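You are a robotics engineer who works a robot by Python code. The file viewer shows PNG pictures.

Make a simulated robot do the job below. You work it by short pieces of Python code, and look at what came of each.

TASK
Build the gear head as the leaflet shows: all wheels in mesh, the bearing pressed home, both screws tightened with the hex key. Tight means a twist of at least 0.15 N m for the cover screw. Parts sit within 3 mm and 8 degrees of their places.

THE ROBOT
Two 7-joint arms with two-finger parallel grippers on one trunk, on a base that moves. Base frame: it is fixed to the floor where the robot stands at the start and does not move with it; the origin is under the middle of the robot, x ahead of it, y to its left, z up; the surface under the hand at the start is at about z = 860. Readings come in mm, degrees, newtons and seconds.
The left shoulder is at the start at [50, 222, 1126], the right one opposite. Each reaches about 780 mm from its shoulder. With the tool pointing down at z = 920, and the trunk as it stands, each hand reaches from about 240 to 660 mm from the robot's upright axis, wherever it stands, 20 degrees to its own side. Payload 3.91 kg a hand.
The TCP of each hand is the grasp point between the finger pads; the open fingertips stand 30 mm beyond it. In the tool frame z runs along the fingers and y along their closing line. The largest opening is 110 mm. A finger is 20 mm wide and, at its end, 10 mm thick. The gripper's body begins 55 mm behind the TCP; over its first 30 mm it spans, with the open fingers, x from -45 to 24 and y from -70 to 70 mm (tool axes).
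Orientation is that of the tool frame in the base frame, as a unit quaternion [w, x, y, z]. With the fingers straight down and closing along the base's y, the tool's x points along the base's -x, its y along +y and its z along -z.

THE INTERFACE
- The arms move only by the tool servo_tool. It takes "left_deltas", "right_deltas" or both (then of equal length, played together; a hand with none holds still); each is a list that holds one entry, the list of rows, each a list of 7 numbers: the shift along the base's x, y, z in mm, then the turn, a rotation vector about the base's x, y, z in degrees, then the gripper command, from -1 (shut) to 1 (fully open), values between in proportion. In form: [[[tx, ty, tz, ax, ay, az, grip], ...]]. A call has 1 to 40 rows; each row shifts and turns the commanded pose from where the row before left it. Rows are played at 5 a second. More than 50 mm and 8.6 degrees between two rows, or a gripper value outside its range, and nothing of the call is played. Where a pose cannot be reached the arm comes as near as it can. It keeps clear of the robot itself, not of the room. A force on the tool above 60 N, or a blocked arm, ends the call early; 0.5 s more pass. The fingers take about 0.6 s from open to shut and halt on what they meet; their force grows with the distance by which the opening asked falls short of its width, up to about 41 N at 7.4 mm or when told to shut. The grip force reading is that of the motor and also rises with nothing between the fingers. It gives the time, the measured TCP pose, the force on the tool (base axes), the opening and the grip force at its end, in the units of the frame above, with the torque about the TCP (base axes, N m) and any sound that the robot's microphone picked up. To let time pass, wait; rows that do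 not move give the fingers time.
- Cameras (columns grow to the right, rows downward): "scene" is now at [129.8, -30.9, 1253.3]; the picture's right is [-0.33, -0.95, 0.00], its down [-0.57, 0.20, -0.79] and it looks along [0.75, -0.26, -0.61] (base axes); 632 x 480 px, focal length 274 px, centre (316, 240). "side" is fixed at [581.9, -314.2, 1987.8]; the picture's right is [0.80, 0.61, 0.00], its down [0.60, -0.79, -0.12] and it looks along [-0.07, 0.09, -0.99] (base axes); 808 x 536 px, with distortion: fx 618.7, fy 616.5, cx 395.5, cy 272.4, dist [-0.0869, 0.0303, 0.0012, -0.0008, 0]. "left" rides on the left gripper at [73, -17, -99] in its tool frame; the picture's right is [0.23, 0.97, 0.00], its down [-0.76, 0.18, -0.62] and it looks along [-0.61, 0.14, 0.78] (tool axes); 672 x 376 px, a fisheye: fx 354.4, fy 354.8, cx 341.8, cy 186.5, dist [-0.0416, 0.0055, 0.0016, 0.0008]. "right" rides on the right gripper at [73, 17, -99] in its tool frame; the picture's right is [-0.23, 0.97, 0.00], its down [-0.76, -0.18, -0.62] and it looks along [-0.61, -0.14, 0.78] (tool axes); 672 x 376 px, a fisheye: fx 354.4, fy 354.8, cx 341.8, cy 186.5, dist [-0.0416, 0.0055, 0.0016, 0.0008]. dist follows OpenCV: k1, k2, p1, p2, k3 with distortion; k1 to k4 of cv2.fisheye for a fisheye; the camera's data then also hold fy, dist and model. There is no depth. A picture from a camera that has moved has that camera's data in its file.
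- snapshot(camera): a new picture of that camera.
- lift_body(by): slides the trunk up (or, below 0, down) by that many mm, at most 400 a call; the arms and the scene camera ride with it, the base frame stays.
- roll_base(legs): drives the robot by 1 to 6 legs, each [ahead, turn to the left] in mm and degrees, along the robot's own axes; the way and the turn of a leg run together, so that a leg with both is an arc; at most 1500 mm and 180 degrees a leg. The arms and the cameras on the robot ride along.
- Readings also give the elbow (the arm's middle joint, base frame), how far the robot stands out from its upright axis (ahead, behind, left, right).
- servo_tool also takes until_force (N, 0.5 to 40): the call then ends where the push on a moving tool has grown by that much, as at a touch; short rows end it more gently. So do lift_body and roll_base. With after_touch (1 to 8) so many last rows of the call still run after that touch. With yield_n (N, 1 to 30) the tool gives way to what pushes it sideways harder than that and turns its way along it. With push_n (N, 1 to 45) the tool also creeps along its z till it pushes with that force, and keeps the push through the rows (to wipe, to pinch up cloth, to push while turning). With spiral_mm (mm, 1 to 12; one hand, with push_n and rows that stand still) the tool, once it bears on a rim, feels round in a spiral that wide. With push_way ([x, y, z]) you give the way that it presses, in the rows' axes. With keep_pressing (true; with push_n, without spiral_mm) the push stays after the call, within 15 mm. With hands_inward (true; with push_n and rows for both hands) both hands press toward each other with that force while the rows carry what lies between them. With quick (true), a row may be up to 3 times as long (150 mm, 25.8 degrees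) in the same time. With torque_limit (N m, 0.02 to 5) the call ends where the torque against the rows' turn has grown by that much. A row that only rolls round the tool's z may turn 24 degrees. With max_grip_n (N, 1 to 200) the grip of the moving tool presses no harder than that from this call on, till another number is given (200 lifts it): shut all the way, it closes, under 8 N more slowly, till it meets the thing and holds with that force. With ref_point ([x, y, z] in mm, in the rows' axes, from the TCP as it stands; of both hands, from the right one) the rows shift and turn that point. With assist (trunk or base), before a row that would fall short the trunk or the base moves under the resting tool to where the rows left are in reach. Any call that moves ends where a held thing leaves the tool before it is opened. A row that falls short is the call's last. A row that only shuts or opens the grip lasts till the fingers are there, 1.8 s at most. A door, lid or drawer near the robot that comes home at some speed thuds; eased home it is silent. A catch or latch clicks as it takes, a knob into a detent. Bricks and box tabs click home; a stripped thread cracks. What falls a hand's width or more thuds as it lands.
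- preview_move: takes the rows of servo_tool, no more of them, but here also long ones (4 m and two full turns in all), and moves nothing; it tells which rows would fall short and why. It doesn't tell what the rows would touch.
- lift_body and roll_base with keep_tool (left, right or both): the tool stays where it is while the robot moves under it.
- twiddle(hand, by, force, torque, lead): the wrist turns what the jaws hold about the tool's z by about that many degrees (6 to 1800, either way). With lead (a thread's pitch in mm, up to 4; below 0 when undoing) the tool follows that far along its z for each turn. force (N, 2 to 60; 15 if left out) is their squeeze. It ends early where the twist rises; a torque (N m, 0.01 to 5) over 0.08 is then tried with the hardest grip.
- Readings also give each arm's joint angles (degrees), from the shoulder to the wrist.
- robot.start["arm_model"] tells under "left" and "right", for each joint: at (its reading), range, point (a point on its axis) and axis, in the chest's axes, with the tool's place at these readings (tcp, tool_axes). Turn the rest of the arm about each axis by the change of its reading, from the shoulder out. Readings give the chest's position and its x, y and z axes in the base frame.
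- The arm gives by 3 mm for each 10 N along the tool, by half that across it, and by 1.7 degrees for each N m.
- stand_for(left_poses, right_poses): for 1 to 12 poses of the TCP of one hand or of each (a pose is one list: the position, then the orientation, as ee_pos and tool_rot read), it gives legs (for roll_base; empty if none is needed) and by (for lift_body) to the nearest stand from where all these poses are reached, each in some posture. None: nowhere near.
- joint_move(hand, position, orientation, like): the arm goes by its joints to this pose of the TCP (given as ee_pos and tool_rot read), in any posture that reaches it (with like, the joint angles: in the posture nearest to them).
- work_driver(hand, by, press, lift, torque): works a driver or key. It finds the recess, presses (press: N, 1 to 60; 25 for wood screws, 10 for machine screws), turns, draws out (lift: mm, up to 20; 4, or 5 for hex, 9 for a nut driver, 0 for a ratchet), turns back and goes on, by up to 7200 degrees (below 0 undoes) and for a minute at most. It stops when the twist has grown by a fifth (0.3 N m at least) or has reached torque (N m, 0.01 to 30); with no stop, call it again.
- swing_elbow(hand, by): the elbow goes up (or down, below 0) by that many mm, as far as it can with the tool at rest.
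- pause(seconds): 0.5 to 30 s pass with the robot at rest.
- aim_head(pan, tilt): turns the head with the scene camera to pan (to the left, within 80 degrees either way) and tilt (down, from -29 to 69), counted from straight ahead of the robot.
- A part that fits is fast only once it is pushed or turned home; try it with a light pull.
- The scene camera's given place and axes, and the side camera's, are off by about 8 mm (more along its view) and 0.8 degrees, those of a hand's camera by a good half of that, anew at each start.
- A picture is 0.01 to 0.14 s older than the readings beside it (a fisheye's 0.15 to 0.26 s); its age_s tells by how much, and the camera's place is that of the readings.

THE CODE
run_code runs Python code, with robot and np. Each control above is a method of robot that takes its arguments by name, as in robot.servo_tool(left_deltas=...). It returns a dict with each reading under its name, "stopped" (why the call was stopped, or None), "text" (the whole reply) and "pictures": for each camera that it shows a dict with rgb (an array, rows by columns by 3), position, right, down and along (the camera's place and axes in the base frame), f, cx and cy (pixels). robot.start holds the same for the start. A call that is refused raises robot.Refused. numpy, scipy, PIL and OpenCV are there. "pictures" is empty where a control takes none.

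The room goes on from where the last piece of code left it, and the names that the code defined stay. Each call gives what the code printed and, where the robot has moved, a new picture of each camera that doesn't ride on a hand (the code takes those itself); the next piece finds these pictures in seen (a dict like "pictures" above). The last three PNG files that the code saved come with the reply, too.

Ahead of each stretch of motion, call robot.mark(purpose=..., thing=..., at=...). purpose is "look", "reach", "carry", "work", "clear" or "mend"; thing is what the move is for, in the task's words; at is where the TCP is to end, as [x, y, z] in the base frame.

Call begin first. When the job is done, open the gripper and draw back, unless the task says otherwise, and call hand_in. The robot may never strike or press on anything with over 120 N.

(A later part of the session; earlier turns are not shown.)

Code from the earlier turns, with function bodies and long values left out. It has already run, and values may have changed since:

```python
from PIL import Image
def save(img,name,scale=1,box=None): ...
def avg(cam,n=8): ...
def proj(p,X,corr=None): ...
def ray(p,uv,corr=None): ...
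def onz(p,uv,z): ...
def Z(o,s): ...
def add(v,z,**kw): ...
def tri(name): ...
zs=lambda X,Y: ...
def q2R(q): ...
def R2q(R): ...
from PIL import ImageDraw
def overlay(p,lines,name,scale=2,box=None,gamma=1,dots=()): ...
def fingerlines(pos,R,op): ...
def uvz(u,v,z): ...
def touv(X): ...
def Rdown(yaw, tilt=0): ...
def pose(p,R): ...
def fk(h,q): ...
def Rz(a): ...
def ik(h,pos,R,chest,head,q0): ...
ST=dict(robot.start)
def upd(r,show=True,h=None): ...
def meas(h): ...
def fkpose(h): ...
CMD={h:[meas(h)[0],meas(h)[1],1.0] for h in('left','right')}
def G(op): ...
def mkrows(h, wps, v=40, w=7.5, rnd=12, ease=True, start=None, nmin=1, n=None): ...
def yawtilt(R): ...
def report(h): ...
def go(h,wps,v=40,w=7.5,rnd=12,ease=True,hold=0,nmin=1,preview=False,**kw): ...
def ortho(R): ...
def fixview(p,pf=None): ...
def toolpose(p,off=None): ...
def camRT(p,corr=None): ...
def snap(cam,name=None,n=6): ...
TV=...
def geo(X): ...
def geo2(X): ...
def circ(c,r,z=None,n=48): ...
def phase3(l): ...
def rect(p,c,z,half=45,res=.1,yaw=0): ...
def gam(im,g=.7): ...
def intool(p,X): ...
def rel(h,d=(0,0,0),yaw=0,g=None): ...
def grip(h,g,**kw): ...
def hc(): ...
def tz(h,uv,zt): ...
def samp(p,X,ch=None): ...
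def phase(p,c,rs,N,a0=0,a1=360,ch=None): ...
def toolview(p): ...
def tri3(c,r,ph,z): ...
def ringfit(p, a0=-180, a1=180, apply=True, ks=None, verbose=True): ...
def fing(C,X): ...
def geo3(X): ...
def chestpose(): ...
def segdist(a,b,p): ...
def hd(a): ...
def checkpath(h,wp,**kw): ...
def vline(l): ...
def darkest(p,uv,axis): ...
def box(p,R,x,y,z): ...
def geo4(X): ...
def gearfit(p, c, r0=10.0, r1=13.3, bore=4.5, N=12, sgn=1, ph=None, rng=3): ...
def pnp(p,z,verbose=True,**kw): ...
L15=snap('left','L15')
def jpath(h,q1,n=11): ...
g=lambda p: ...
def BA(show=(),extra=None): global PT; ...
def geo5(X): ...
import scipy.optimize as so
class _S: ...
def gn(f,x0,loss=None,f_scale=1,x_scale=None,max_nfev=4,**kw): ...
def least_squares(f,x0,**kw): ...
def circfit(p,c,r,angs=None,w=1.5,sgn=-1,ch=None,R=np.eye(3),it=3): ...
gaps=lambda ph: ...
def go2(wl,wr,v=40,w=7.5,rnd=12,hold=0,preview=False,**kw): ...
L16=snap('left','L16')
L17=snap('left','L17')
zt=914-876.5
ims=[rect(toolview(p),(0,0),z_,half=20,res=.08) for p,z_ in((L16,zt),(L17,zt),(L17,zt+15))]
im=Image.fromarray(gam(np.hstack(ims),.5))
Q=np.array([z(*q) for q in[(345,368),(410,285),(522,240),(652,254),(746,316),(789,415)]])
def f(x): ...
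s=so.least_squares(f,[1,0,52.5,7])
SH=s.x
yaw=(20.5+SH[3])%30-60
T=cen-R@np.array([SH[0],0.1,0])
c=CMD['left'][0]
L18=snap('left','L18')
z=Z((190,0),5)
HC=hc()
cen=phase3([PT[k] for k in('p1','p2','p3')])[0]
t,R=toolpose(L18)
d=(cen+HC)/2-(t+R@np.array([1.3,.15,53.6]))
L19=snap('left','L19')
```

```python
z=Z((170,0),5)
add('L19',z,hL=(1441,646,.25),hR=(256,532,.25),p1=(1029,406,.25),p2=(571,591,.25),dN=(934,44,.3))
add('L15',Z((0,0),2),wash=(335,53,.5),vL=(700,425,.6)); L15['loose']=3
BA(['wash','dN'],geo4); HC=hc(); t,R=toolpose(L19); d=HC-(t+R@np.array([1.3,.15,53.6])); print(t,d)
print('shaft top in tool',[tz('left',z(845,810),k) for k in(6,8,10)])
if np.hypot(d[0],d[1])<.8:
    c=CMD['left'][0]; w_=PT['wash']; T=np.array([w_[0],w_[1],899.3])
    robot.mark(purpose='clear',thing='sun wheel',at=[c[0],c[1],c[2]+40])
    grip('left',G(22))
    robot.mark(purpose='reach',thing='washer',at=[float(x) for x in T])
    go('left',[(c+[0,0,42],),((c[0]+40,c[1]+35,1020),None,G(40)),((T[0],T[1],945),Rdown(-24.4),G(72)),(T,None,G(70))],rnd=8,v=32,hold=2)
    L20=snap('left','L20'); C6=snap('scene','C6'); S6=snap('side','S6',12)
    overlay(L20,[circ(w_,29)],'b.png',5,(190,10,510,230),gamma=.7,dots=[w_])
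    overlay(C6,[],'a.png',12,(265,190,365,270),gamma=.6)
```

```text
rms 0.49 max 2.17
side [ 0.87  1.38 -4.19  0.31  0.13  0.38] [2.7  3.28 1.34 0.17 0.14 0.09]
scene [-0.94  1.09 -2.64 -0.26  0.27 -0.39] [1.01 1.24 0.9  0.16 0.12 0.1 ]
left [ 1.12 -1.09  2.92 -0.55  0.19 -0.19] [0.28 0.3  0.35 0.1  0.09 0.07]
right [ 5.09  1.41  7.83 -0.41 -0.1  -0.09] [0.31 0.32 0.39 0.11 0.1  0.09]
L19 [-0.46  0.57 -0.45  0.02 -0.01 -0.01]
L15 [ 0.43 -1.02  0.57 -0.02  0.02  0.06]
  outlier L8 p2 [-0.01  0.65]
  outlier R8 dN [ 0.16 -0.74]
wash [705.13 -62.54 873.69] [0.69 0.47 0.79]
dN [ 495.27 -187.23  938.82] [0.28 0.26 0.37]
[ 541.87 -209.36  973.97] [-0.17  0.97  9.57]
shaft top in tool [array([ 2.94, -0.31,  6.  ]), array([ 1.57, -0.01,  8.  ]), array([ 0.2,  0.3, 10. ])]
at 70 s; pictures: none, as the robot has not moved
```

```python
go('left',[rel('left',(-.15,.9,0))])
c=CMD['left'][0]; w_=PT['wash']; T=np.array([w_[0]-.5,w_[1]+1,899.3])
robot.mark(purpose='clear',thing='sun wheel',at=[c[0],c[1],c[2]+40])
grip('left',G(22))
robot.mark(purpose='reach',thing='washer',at=[float(x) for x in T])
go('left',[(c+[0,0,44],),((c[0]+40,c[1]+35,1020),None,G(40)),((T[0],T[1],945),Rdown(-24.4),G(72)),(T,None,G(70))],rnd=8,v=32,hold=2)
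L20=snap('left','L20'); C6=snap('scene','C6'); S6=snap('side','S6',12); print(toolpose(L20)[0])
overlay(L20,[circ(w_,29)],'b.png',5,(190,10,510,230),gamma=.7,dots=[w_])
overlay(C6,[],'a.png',12,(265,190,365,270),gamma=.6)
overlay(S6,[],'c.png',12,(370,250,450,325),dots=[HC+[0,0,35]])
```

```text
clock: 70.5 | left_ee_pos: [543.4, -208.2, 974.6] | left_tool_rot: [0.001, 0.271, 0.963, 0.0] | left_wrist_force: [0.9, -0.9, 0.3] | left_wrist_torque: [-0.03, -0.02, 0.02] | left_opening: 10.9 | left_gripper_force: 24.2 | left_joint angles: [93.7, 37.7, -86.5, 118.4, 95.1, -93.6, 99.6] | left joints allow a turn about the tool's z of: [270.0, -70.0] | robot x, y, heading: [229.4, 0.1, -49.9] | chest position: [228.1, -1.5, 1127.5]
  cmd [ 542.42 -209.    974.65] meas-cmd [ 0.98  0.8  -0.05] fk-cmd [ 1.2  -1.37  0.33] rot [-0.03 -0.11  0.01] yaw -31.43
clock: 71.1 | left_ee_pos: [543.4, -208.1, 974.5] | left_tool_rot: [0.001, 0.271, 0.963, 0.0] | left_wrist_force: [0.1, -0.3, -0.1] | left_mean force: [-0.17, -0.01, 0.1] | left_wrist_torque: [-0.01, -0.02, 0.0] | left_opening: 22.1 | left_gripper_force: 0.1 | left_joint angles: [93.6, 37.7, -86.5, 118.5, 95.1, -93.6, 99.6] | left joints allow a turn about the tool's z of: [270.0, -70.0] | robot x, y, heading: [229.4, 0.1, -49.9] | chest position: [228.1, -1.5, 1127.5]
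  cmd [ 542.42 -209.    974.65] meas-cmd [ 0.98  0.9  -0.15] fk-cmd [ 0.65 -0.82 -0.26] rot [-0.03 -0.11  0.01] yaw -31.43
clock: 74.2 | left_ee_pos: [702.7, -58.2, 898.9] | left_tool_rot: [0.0, 0.212, 0.977, -0.001] | left_wrist_force: [0.6, 0.4, -0.7] | left_mean force: [0.28, 0.07, -0.26] | left_wrist_torque: [0.0, 0.02, -0.01] | left_opening: 68.8 | left_gripper_force: 0.1 | left_joint angles: [80.0, 78.4, -87.0, 121.5, 84.8, -85.2, 68.9] | left joints allow a turn about the tool's z of: [240.0, -100.0] | robot x, y, heading: [229.4, 0.1, -49.9] | chest position: [228.1, -1.5, 1127.5]
  cmd [704.63 -61.54 899.3 ] meas-cmd [-1.93  3.34 -0.4 ] fk-cmd [-0.26  1.23 -0.2 ] rot [-0.11  0.02 -0.09] yaw -24.49
[703.43 -59.12 898.72]
at 74 s; pictures: scene, side, b.png, a.png, c.png
```

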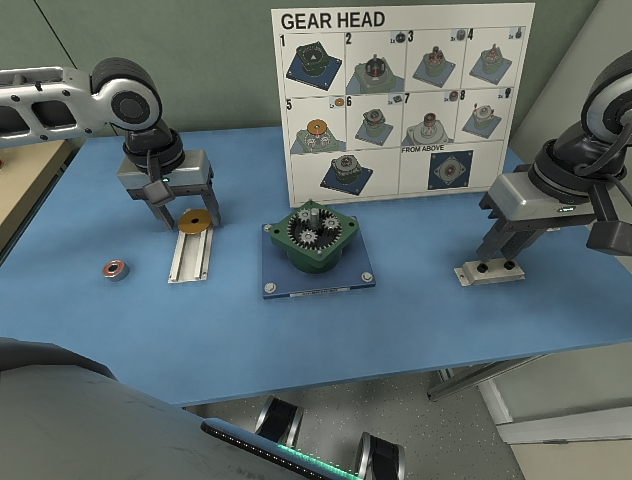

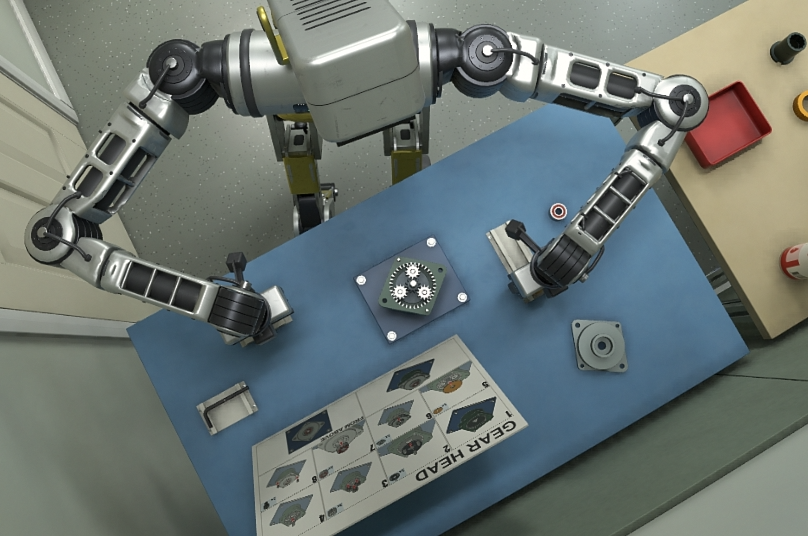

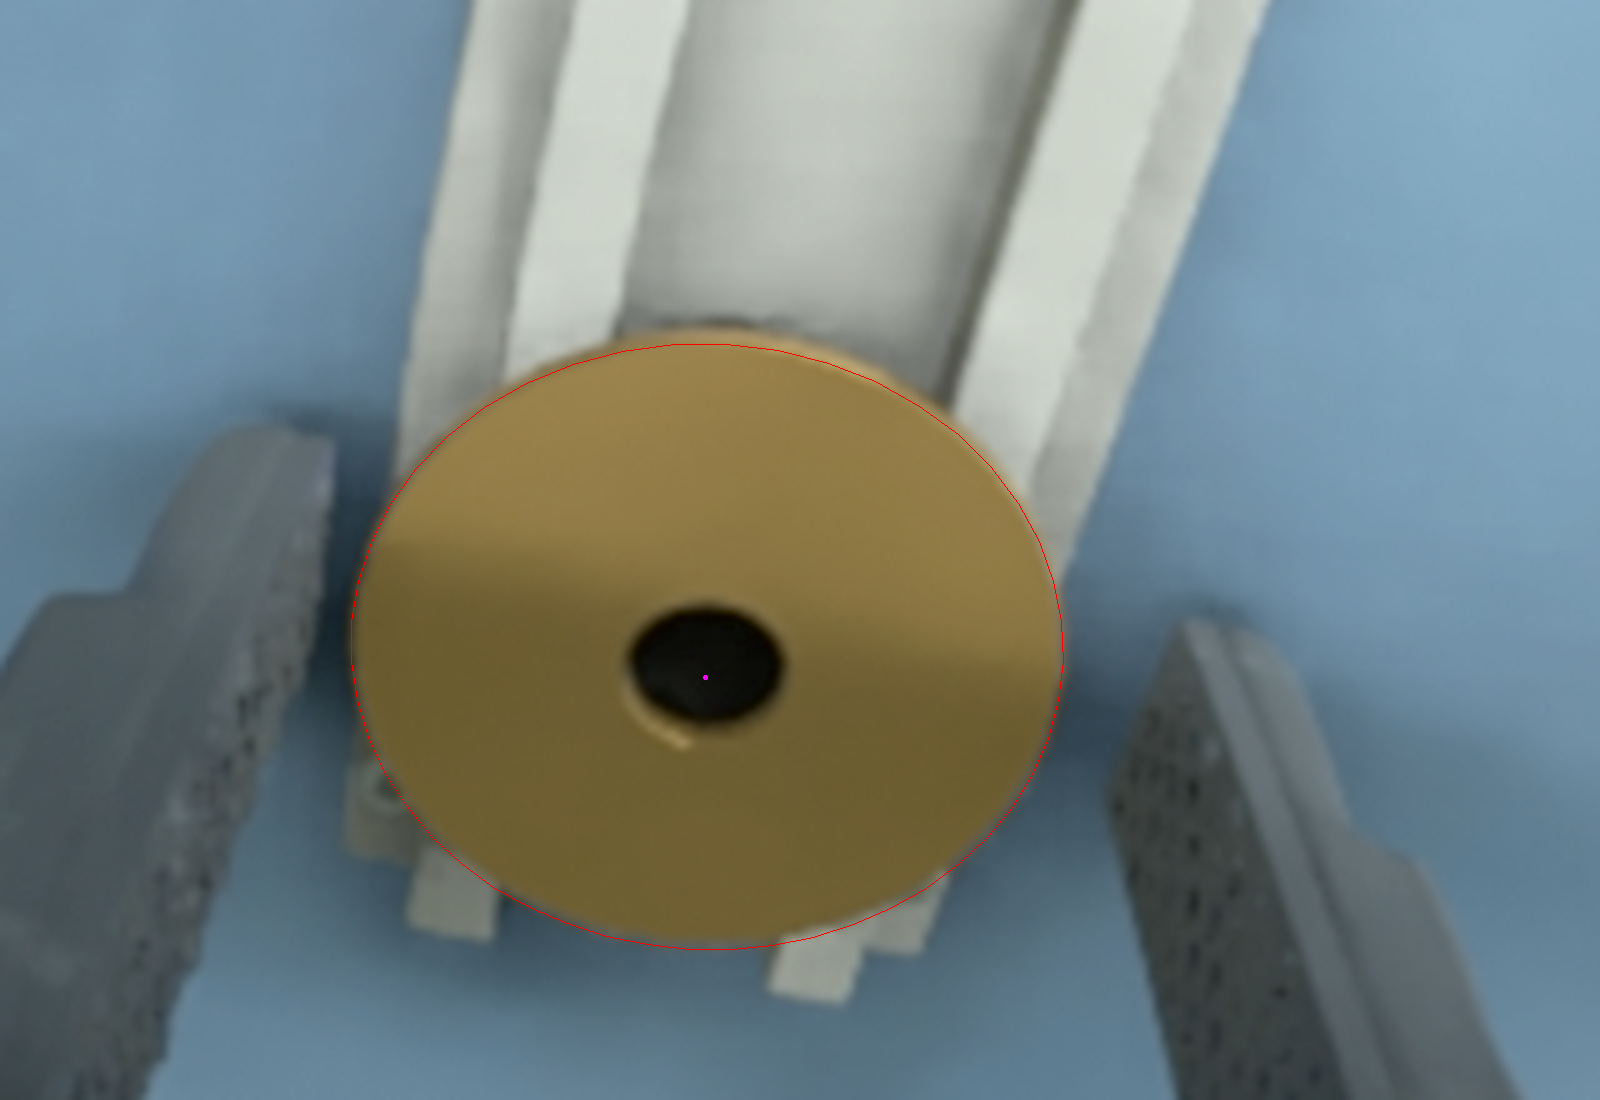

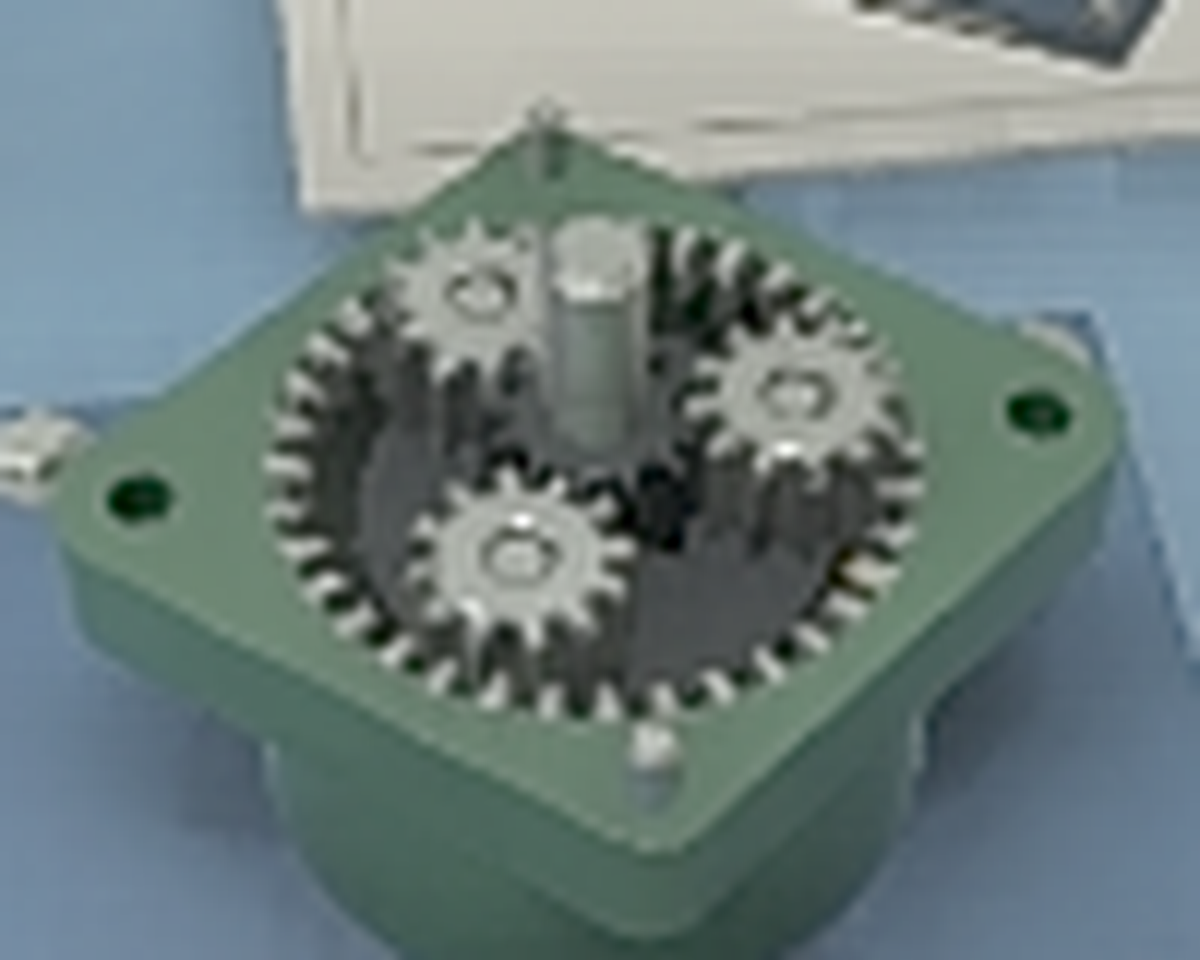

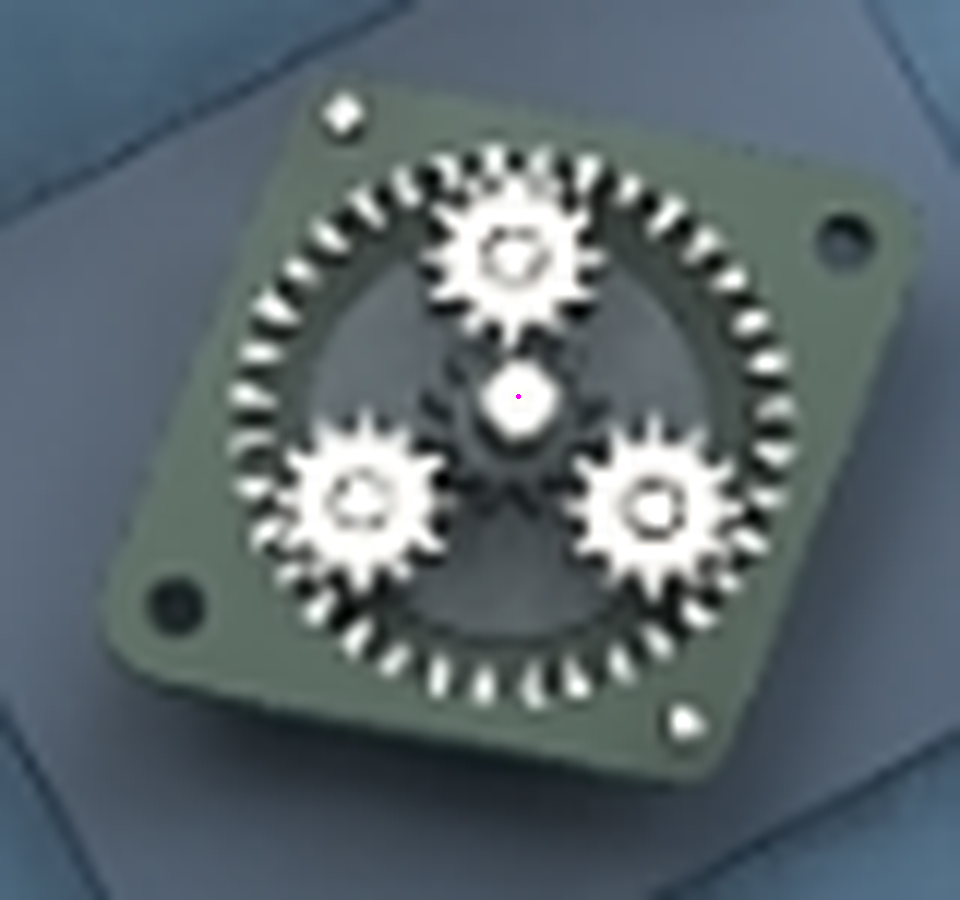

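```python
add('C6',Z((265,190),12),hL=(138,498),hR=(1038,413),dN=(655,745),st=(592,245,.6),p1=(519,559),p2=(796,397),p3=(481,293))
add('S6',Z((370,250),12),st=(519,397,.3))
BA(['st','p1'],geo4); HC=hc()
grip('left',-1,max_grip_n=15)
L21=snap('left','L21'); zw=898.8-873.6; q=circfit(toolview(L21),(-2.5,0,zw),29,list(range(110,251,5))+list(range(-65,-40,5))+list(range(40,66,5)),w=2.5,ch=[1,0,-1]); print(q)
if 55<ST['left_opening']<59:
    R=Rdown(-40); T=PT['st']-R@np.array([q[0][0],q[0][1],zw+2])+[0,0,4]
    robot.mark(purpose='carry',thing='washer',at=[T[0],T[1],968])
    c=CMD['left'][0]
    go('left',[(c+[0,0,35],),(c+[-55,-50,112],R),(T+[12,10,16],R),(T,R)],rnd=8,v=30,hold=2)
    L22=snap('left','L22')
    overlay(L22,[],'b.png',5,(190,0,510,230),gamma=.7,dots=[PT[k] for k in('hL','hR','dN','dF','p1','p2','st')])
    print(circfit(toolview(L22),q[0],29,list(range(110,251,5))+list(range(-65,-40,5))+list(range(40,66,5)),w=2.5,ch=[1,0,-1]))
```

```text
rms 0.48 max 2.18
side [ 1.    1.34 -4.17  0.31  0.12  0.38] [2.69 3.28 1.34 0.17 0.14 0.09]
scene [-1.01  1.08 -2.63 -0.27  0.28 -0.4 ] [0.97 1.19 0.88 0.15 0.12 0.1 ]
left [ 1.12 -1.08  2.93 -0.55  0.18 -0.19] [0.28 0.3  0.35 0.1  0.09 0.07]
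right [ 5.08  1.41  7.82 -0.41 -0.1  -0.09] [0.31 0.32 0.39 0.11 0.1  0.09]
C6 [-0.06  0.14 -0.15  0.    0.01  0.  ]
S6 [ 0.  0.  0.  0. -0. -0.]
  outlier L8 p2 [0.   0.61]
  outlier R8 dN [ 0.16 -0.74]
st [ 540.98 -207.58  965.76] [0.6  0.55 1.26]
p1 [ 526.85 -188.68  936.35] [0.28 0.25 0.38]
clock: 75.7 | left_ee_pos: [702.6, -58.3, 899.1] | left_tool_rot: [0.0, 0.212, 0.977, -0.001] | left_wrist_force: [0.0, 0.8, -0.4] | left_mean force: [-0.22, 0.24, 0.06] | left_wrist_torque: [-0.03, -0.01, -0.03] | left_opening: 57.5 | left_gripper_force: 11.7 | left_joint angles: [80.0, 78.4, -87.0, 121.5, 84.8, -85.2, 69.0] | left joints allow a turn about the tool's z of: [240.0, -100.0] | robot x, y, heading: [229.4, 0.1, -49.9] | chest position: [228.1, -1.5, 1127.5]
  cmd [704.63 -61.54 899.3 ] meas-cmd [-2.03  3.24 -0.2 ] fk-cmd [-0.26  1.23 -0.2 ] rot [-0.11  0.02 -0.09] yaw -24.49
(array([-2.81, -0.04, 25.2 ]), 28.96, 0.06)
clock: 78.7 | left_ee_pos: [538.9, -204.9, 996.6] | left_tool_rot: [-0.001, 0.342, 0.94, 0.001] | left_wrist_force: [0.8, -0.6, -1.3] | left_mean force: [-0.08, 0.03, -0.38] | left_wrist_torque: [-0.01, 0.03, 0.04] | left_opening: 57.5 | left_gripper_force: 12.5 | left_joint angles: [95.5, 37.4, -84.1, 118.4, 98.3, -96.1, 91.8] | left joints allow a turn about the tool's z of: [260.0, -80.0] | robot x, y, heading: [229.4, 0.1, -49.9] | chest position: [228.1, -1.5, 1128.0]
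  cmd [ 538.84 -205.74  996.96] meas-cmd [ 0.06  0.84 -0.36] fk-cmd [ 1.47 -1.44 -0.06] rot [0.15 0.07 0.01] yaw -39.99
(array([-2.71, -0.04, 25.2 ]), 28.937, 0.05)
at 79 s; pictures: scene, side, b.png
```

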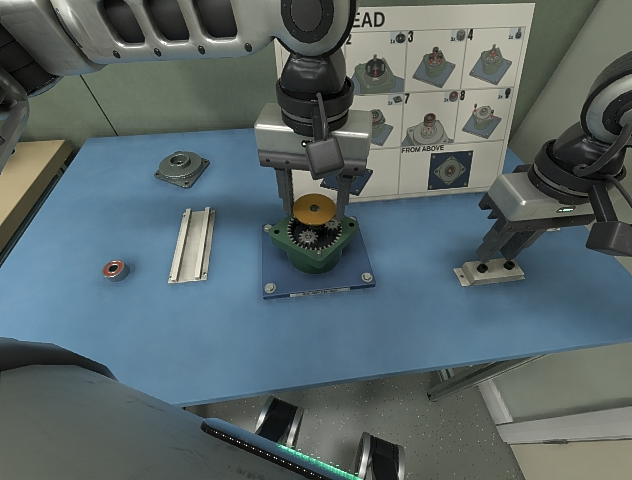

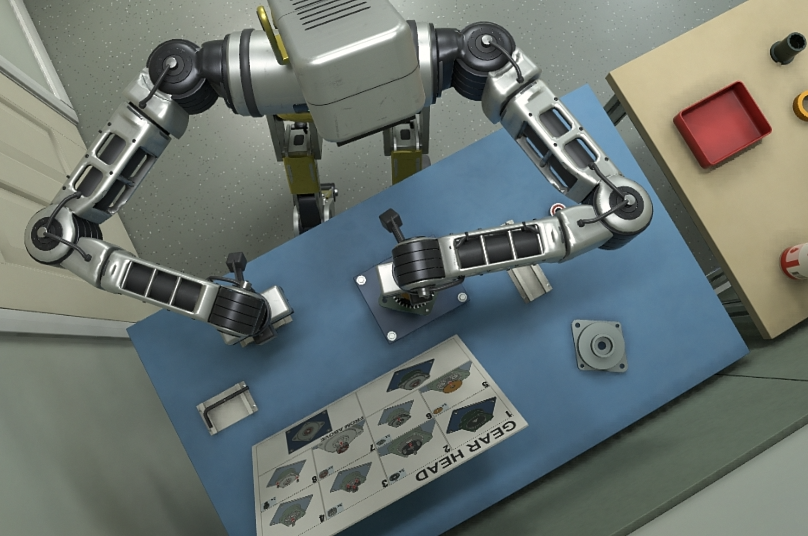

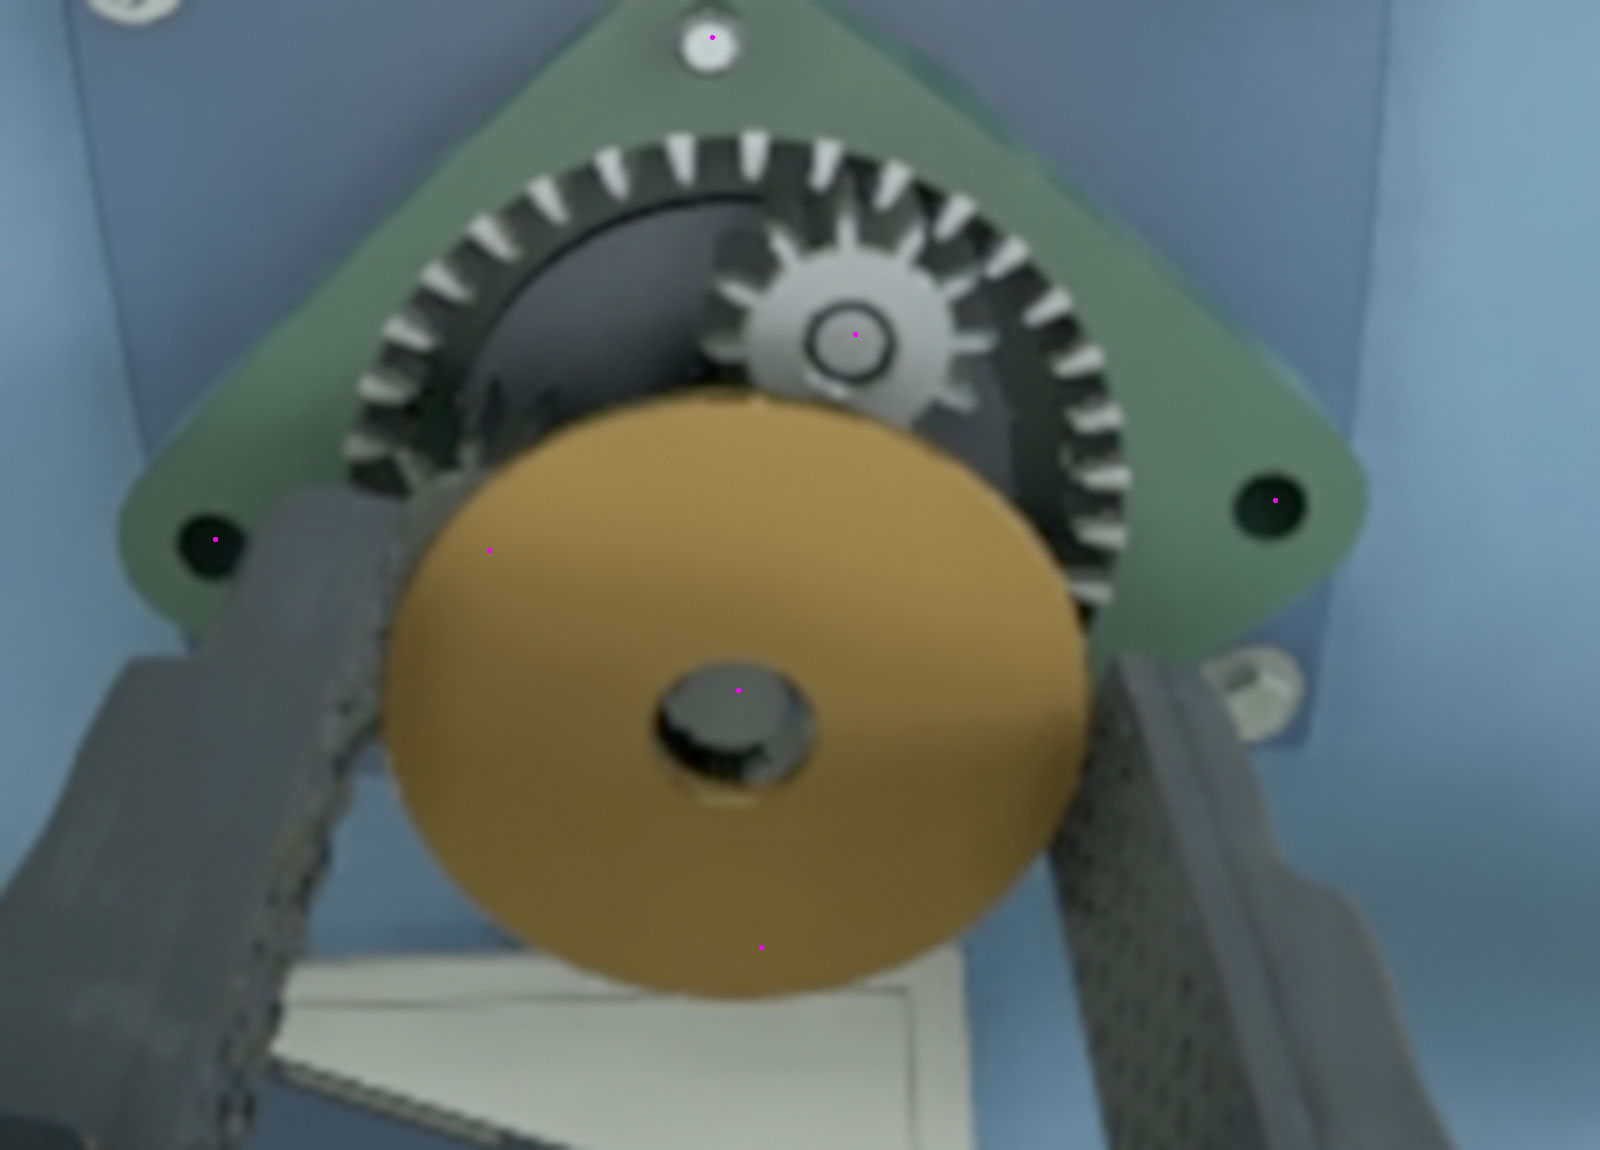

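```python
z=Z((190,0),5)
add('L22',z,hL=(1270,507,.25),hR=(212,546,.4),p1=(850,343,.25),dN=(709,47,.3),st=(727,702,.6))
BA(['st'],geo4); t,R=toolpose(L22); d=PT['st']-(t+R@np.array([-2.8,-.05,27.3])); print(t,d); d[2]=0
go('left',[rel('left',d+[0,0,-1.5]),rel('left',d+[0,0,968.2-t[2]])],v=3,rnd=0,until_force=4)
L23=snap('left','L23'); print(toolpose(L23)[0])
overlay(L23,[],'b.png',5,(170,0,530,230),gamma=.7,dots=[PT[k] for k in('hL','hR','dN','dF','p1','st')])
```

```text
rms 0.49 max 2.25
side [ 0.58  1.63 -4.22  0.32  0.14  0.38] [2.66 3.27 1.34 0.17 0.14 0.09]
scene [-0.96  0.96 -2.6  -0.27  0.28 -0.39] [0.96 1.19 0.87 0.15 0.12 0.1 ]
left [ 1.14 -1.1   2.87 -0.55  0.18 -0.19] [0.28 0.3  0.34 0.1  0.09 0.07]
right [ 5.08  1.41  7.86 -0.41 -0.1  -0.09] [0.31 0.32 0.38 0.11 0.1  0.09]
S6 [-0. -0. -0. -0.  0.  0.]
L22 [-0.45  0.69  0.    0.    0.    0.02]
  outlier R8 dN [ 0.19 -0.74]
st [ 540.88 -208.05  966.13] [0.52 0.39 0.91]
[ 538.83 -205.74  996.17] [-0.05 -0.54 -2.73]
clock: 81.3 | left_ee_pos: [538.5, -206.0, 969.1] | left_tool_rot: [0.0, 0.342, 0.94, 0.001] | left_wrist_force: [0.9, 0.3, -0.1] | left_wrist_torque: [0.0, 0.02, 0.02] | left_opening: 57.5 | left_gripper_force: 11.9 | left_joint angles: [92.4, 37.6, -86.2, 119.4, 94.2, -93.7, 92.1] | left joints allow a turn about the tool's z of: [260.0, -80.0] | robot x, y, heading: [229.4, 0.1, -49.9] | chest position: [228.1, -1.5, 1128.0]
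  cmd [ 538.79 -206.28  968.99] meas-cmd [-0.29  0.28  0.11] fk-cmd [ 0.56 -0.99  0.52] rot [ 0.11 -0.04  0.01] yaw -39.99
[ 538.58 -206.39  968.95]
at 81 s; pictures: scene, side, b.png
```

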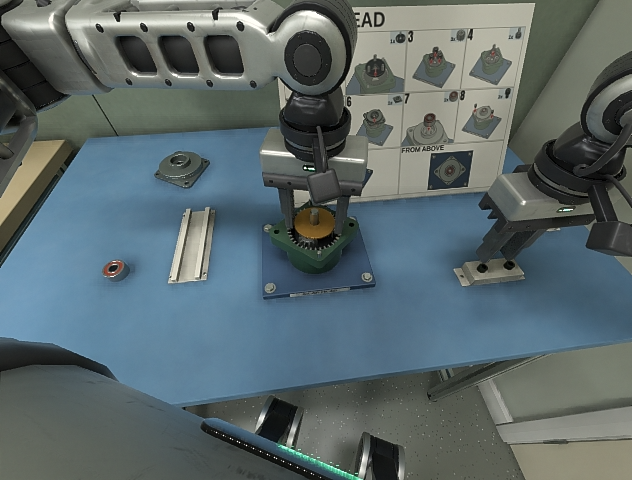

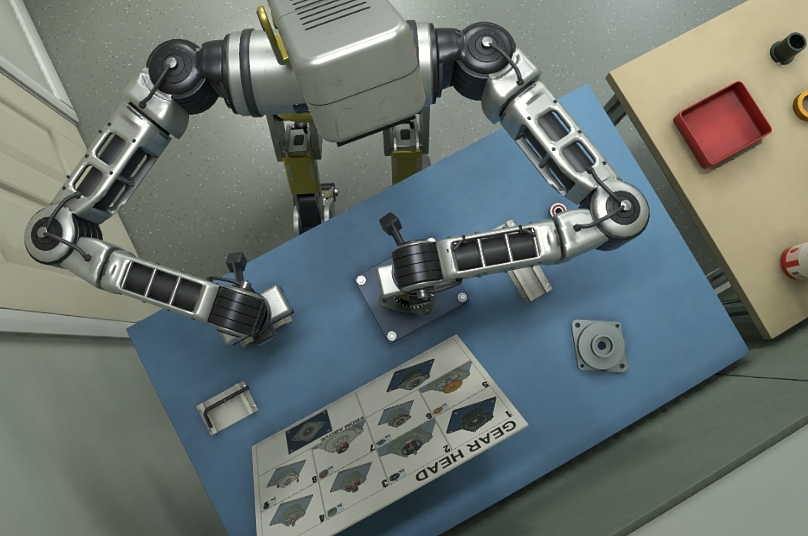

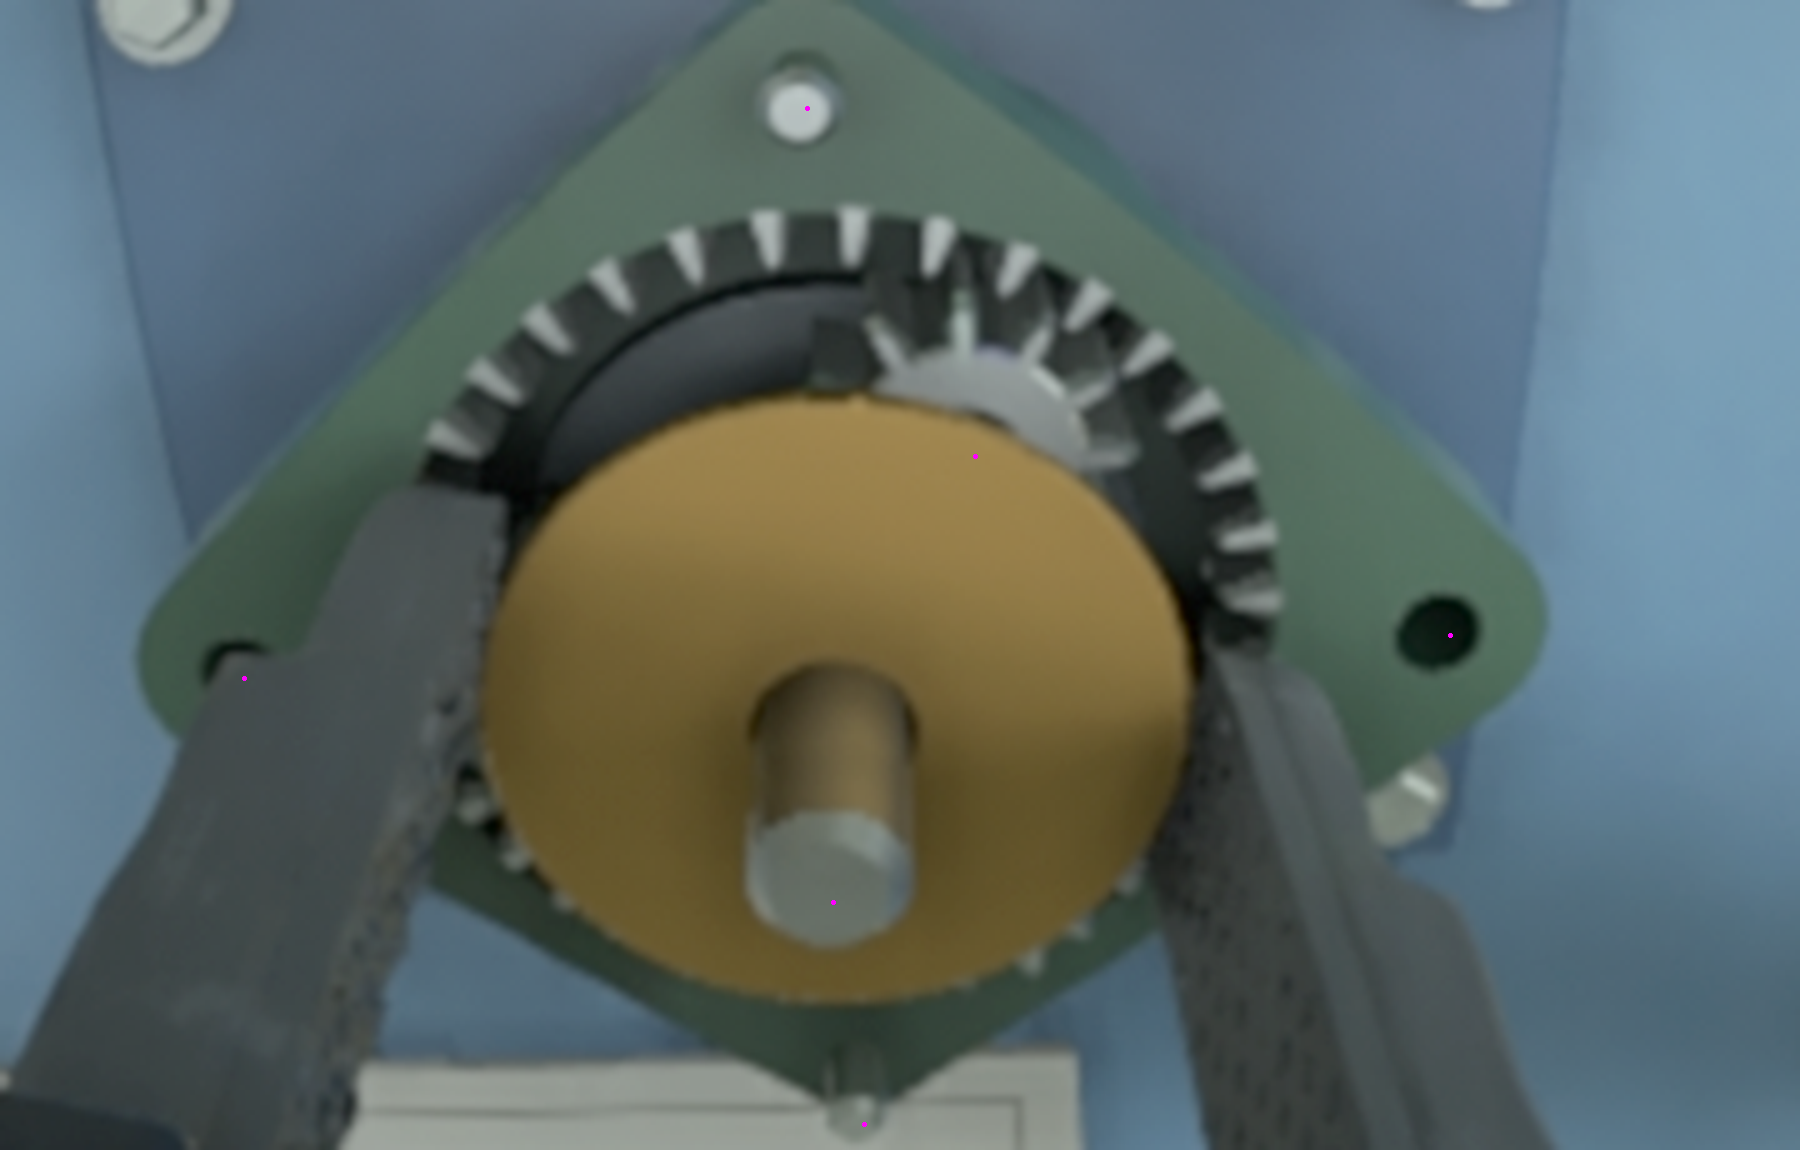

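```python
vc=(PT['vL']+PT['vR'])/2; print(vc,PT['vC'],PT['vN'],PT['vL'],PT['vR'],np.linalg.norm(PT['vL']-PT['vR']),np.degrees(np.arctan2(*(PT['vL']-PT['vR'])[1::-1])),np.linalg.norm(PT['vN']-vc))
ln=[circ(vc,21,886),circ(vc,16,886),circ(vc,21,874),circ(vc,43,874),circ(vc,43,864)]
overlay(C6,ln,'a.png',16,(145,140,220,195),gamma=.6)
overlay(L15,ln,'b.png',10,(260,165,370,275),gamma=.6)
Image.fromarray(gam(rect(S6,vc,864,half=65,res=.13),.8)).save('c.png')
```

```text
[879.05 -84.49 864.81] [877.57 -86.35 886.75] [824.06 -78.39 864.81] [884.59 -34.88 864.81] [ 873.52 -134.11  864.81] 99.8489103901716 83.63203520437366 55.33320492241924
at 81 s; pictures: a.png, b.png, c.png
```

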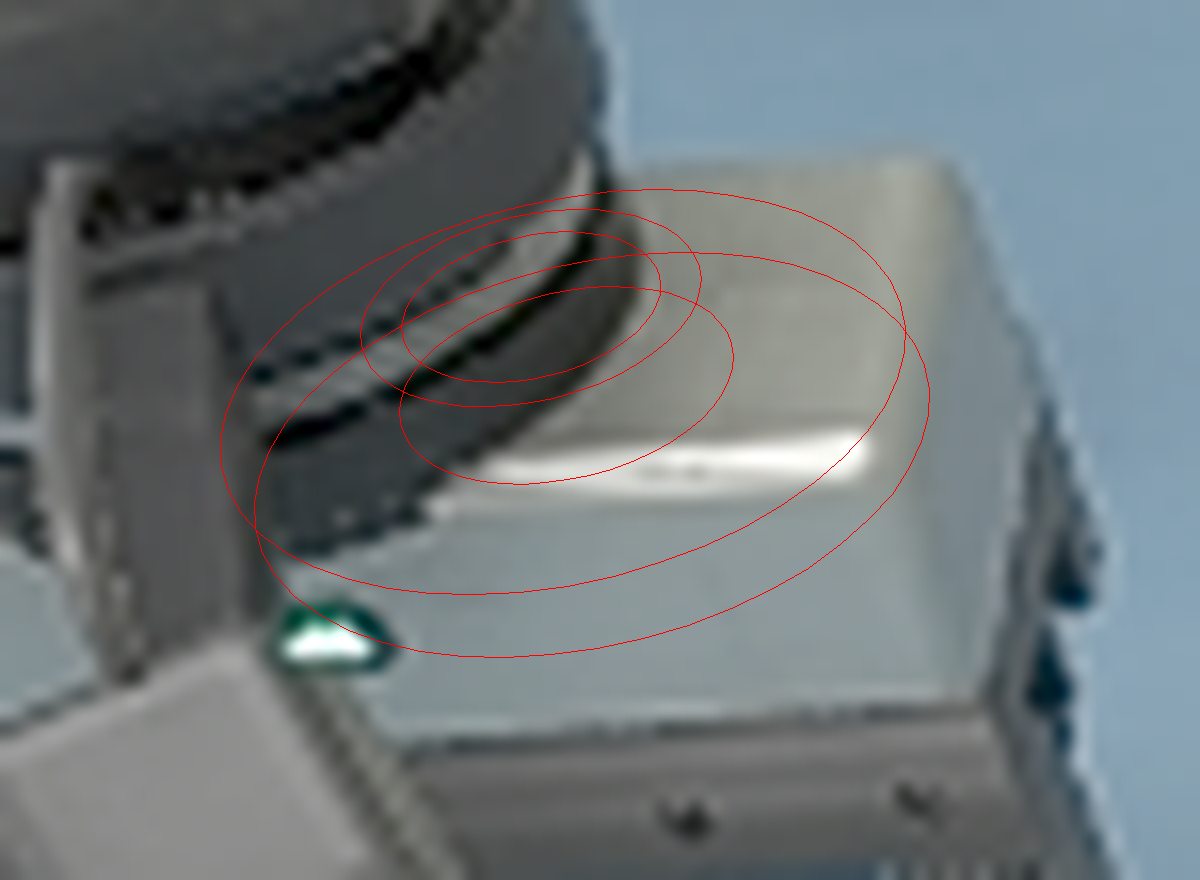

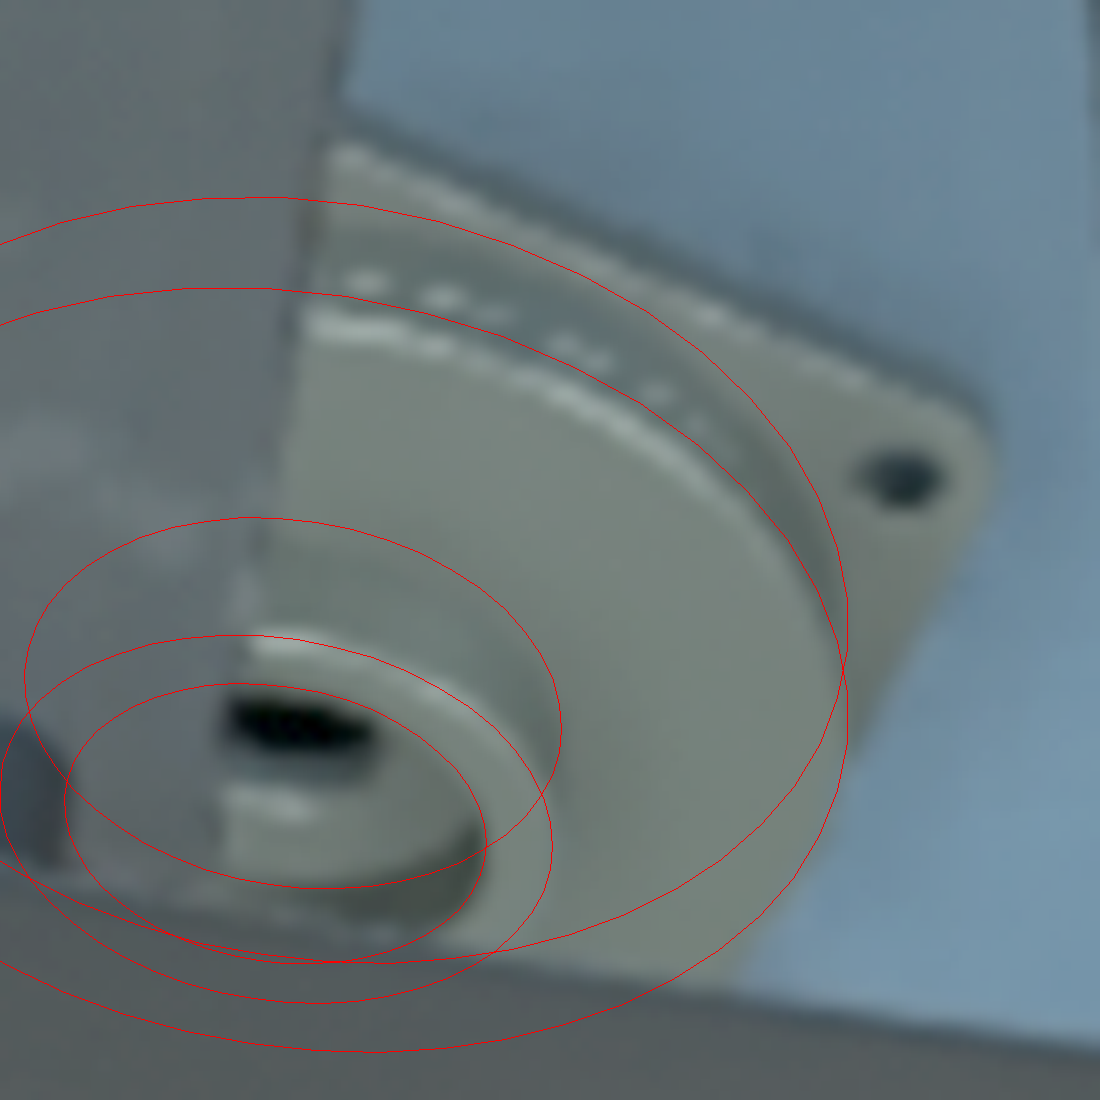

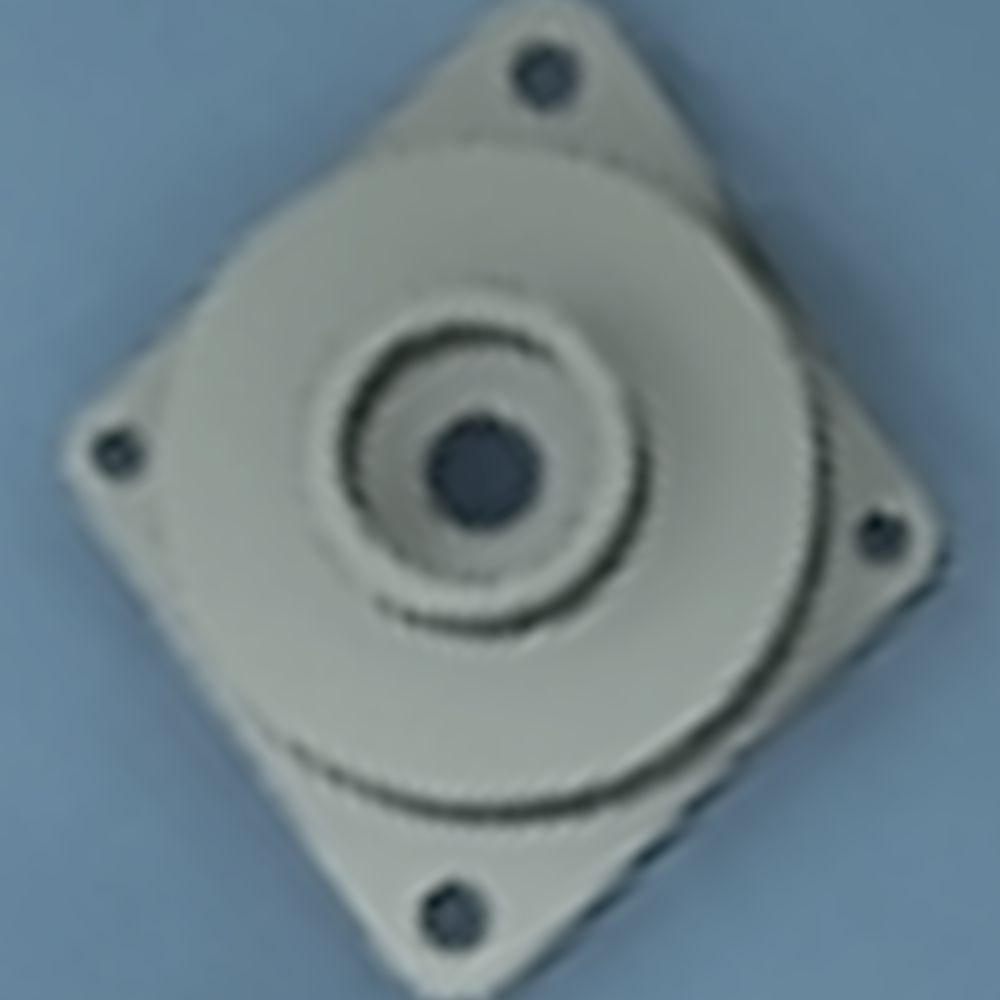

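```python
c=CMD['left'][0]; T=np.array([vc[0],vc[1],910.5]); R=Rdown(-112)
robot.mark(purpose='clear',thing='washer',at=[c[0],c[1],c[2]+45])
grip('left',G(65))
robot.mark(purpose='reach',thing='cover',at=[float(x) for x in T])
go('left',[(c+[0,0,46],),((c[0]+45,c[1]+30,1018),Rdown(-48)),((T[0],T[1],950),R,G(56)),(T,None,G(54))],rnd=8,v=36,hold=2)
L24=snap('left','L24'); C7=snap('scene','C7'); print(toolpose(L24)[0])
ln=[circ(vc,21,887),circ(vc,21,877),circ(vc,43,877)]
overlay(L24,ln,'b.png',5,(190,0,510,230),gamma=.7,dots=[PT[k] for k in('vL','vR','vN')])
overlay(C7,[circ(HC,29,938.5)],'a.png',12,(265,190,365,270),gamma=.6)
```

```text
clock: 81.9 | left_ee_pos: [538.5, -205.9, 969.2] | left_tool_rot: [0.0, 0.342, 0.94, 0.0] | left_wrist_force: [0.4, 0.7, -0.4] | left_mean force: [-0.38, 0.28, 0.23] | left_wrist_torque: [-0.02, 0.02, -0.02] | left_opening: 65.5 | left_gripper_force: 0.1 | left_joint angles: [92.4, 37.6, -86.2, 119.4, 94.3, -93.7, 92.1] | left joints allow a turn about the tool's z of: [260.0, -80.0] | robot x, y, heading: [229.4, 0.1, -49.9] | chest position: [228.1, -1.4, 1128.0]
  cmd [ 538.79 -206.28  968.99] meas-cmd [-0.29  0.38  0.21] fk-cmd [ 0.32 -0.7   0.52] rot [0.   0.   0.01] yaw -39.99
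clock: 85.4 | left_ee_pos: [880.2, -82.2, 911.4] | left_tool_rot: [0.002, 0.828, 0.56, -0.002] | left_wrist_force: [0.1, 0.4, 0.0] | left_mean force: [-0.16, -0.11, -0.02] | left_wrist_torque: [-0.01, -0.03, 0.01] | left_opening: 53.3 | left_gripper_force: 0.0 | left_joint angles: [82.0, 64.3, -83.7, 75.2, 87.0, -88.0, -51.2] | left joints allow a turn about the tool's z of: [120.0, -220.0] | robot x, y, heading: [229.4, 0.1, -49.9] | chest position: [228.0, 1.1, 1128.9]
  cmd [879.05 -84.49 910.5 ] meas-cmd [1.15 2.29 0.9 ] fk-cmd [1.82 2.44 0.14] rot [-0.32  0.06  0.14] yaw -111.86
[880.16 -82.56 910.77]
at 85 s; pictures: scene, side, b.png, a.png
```

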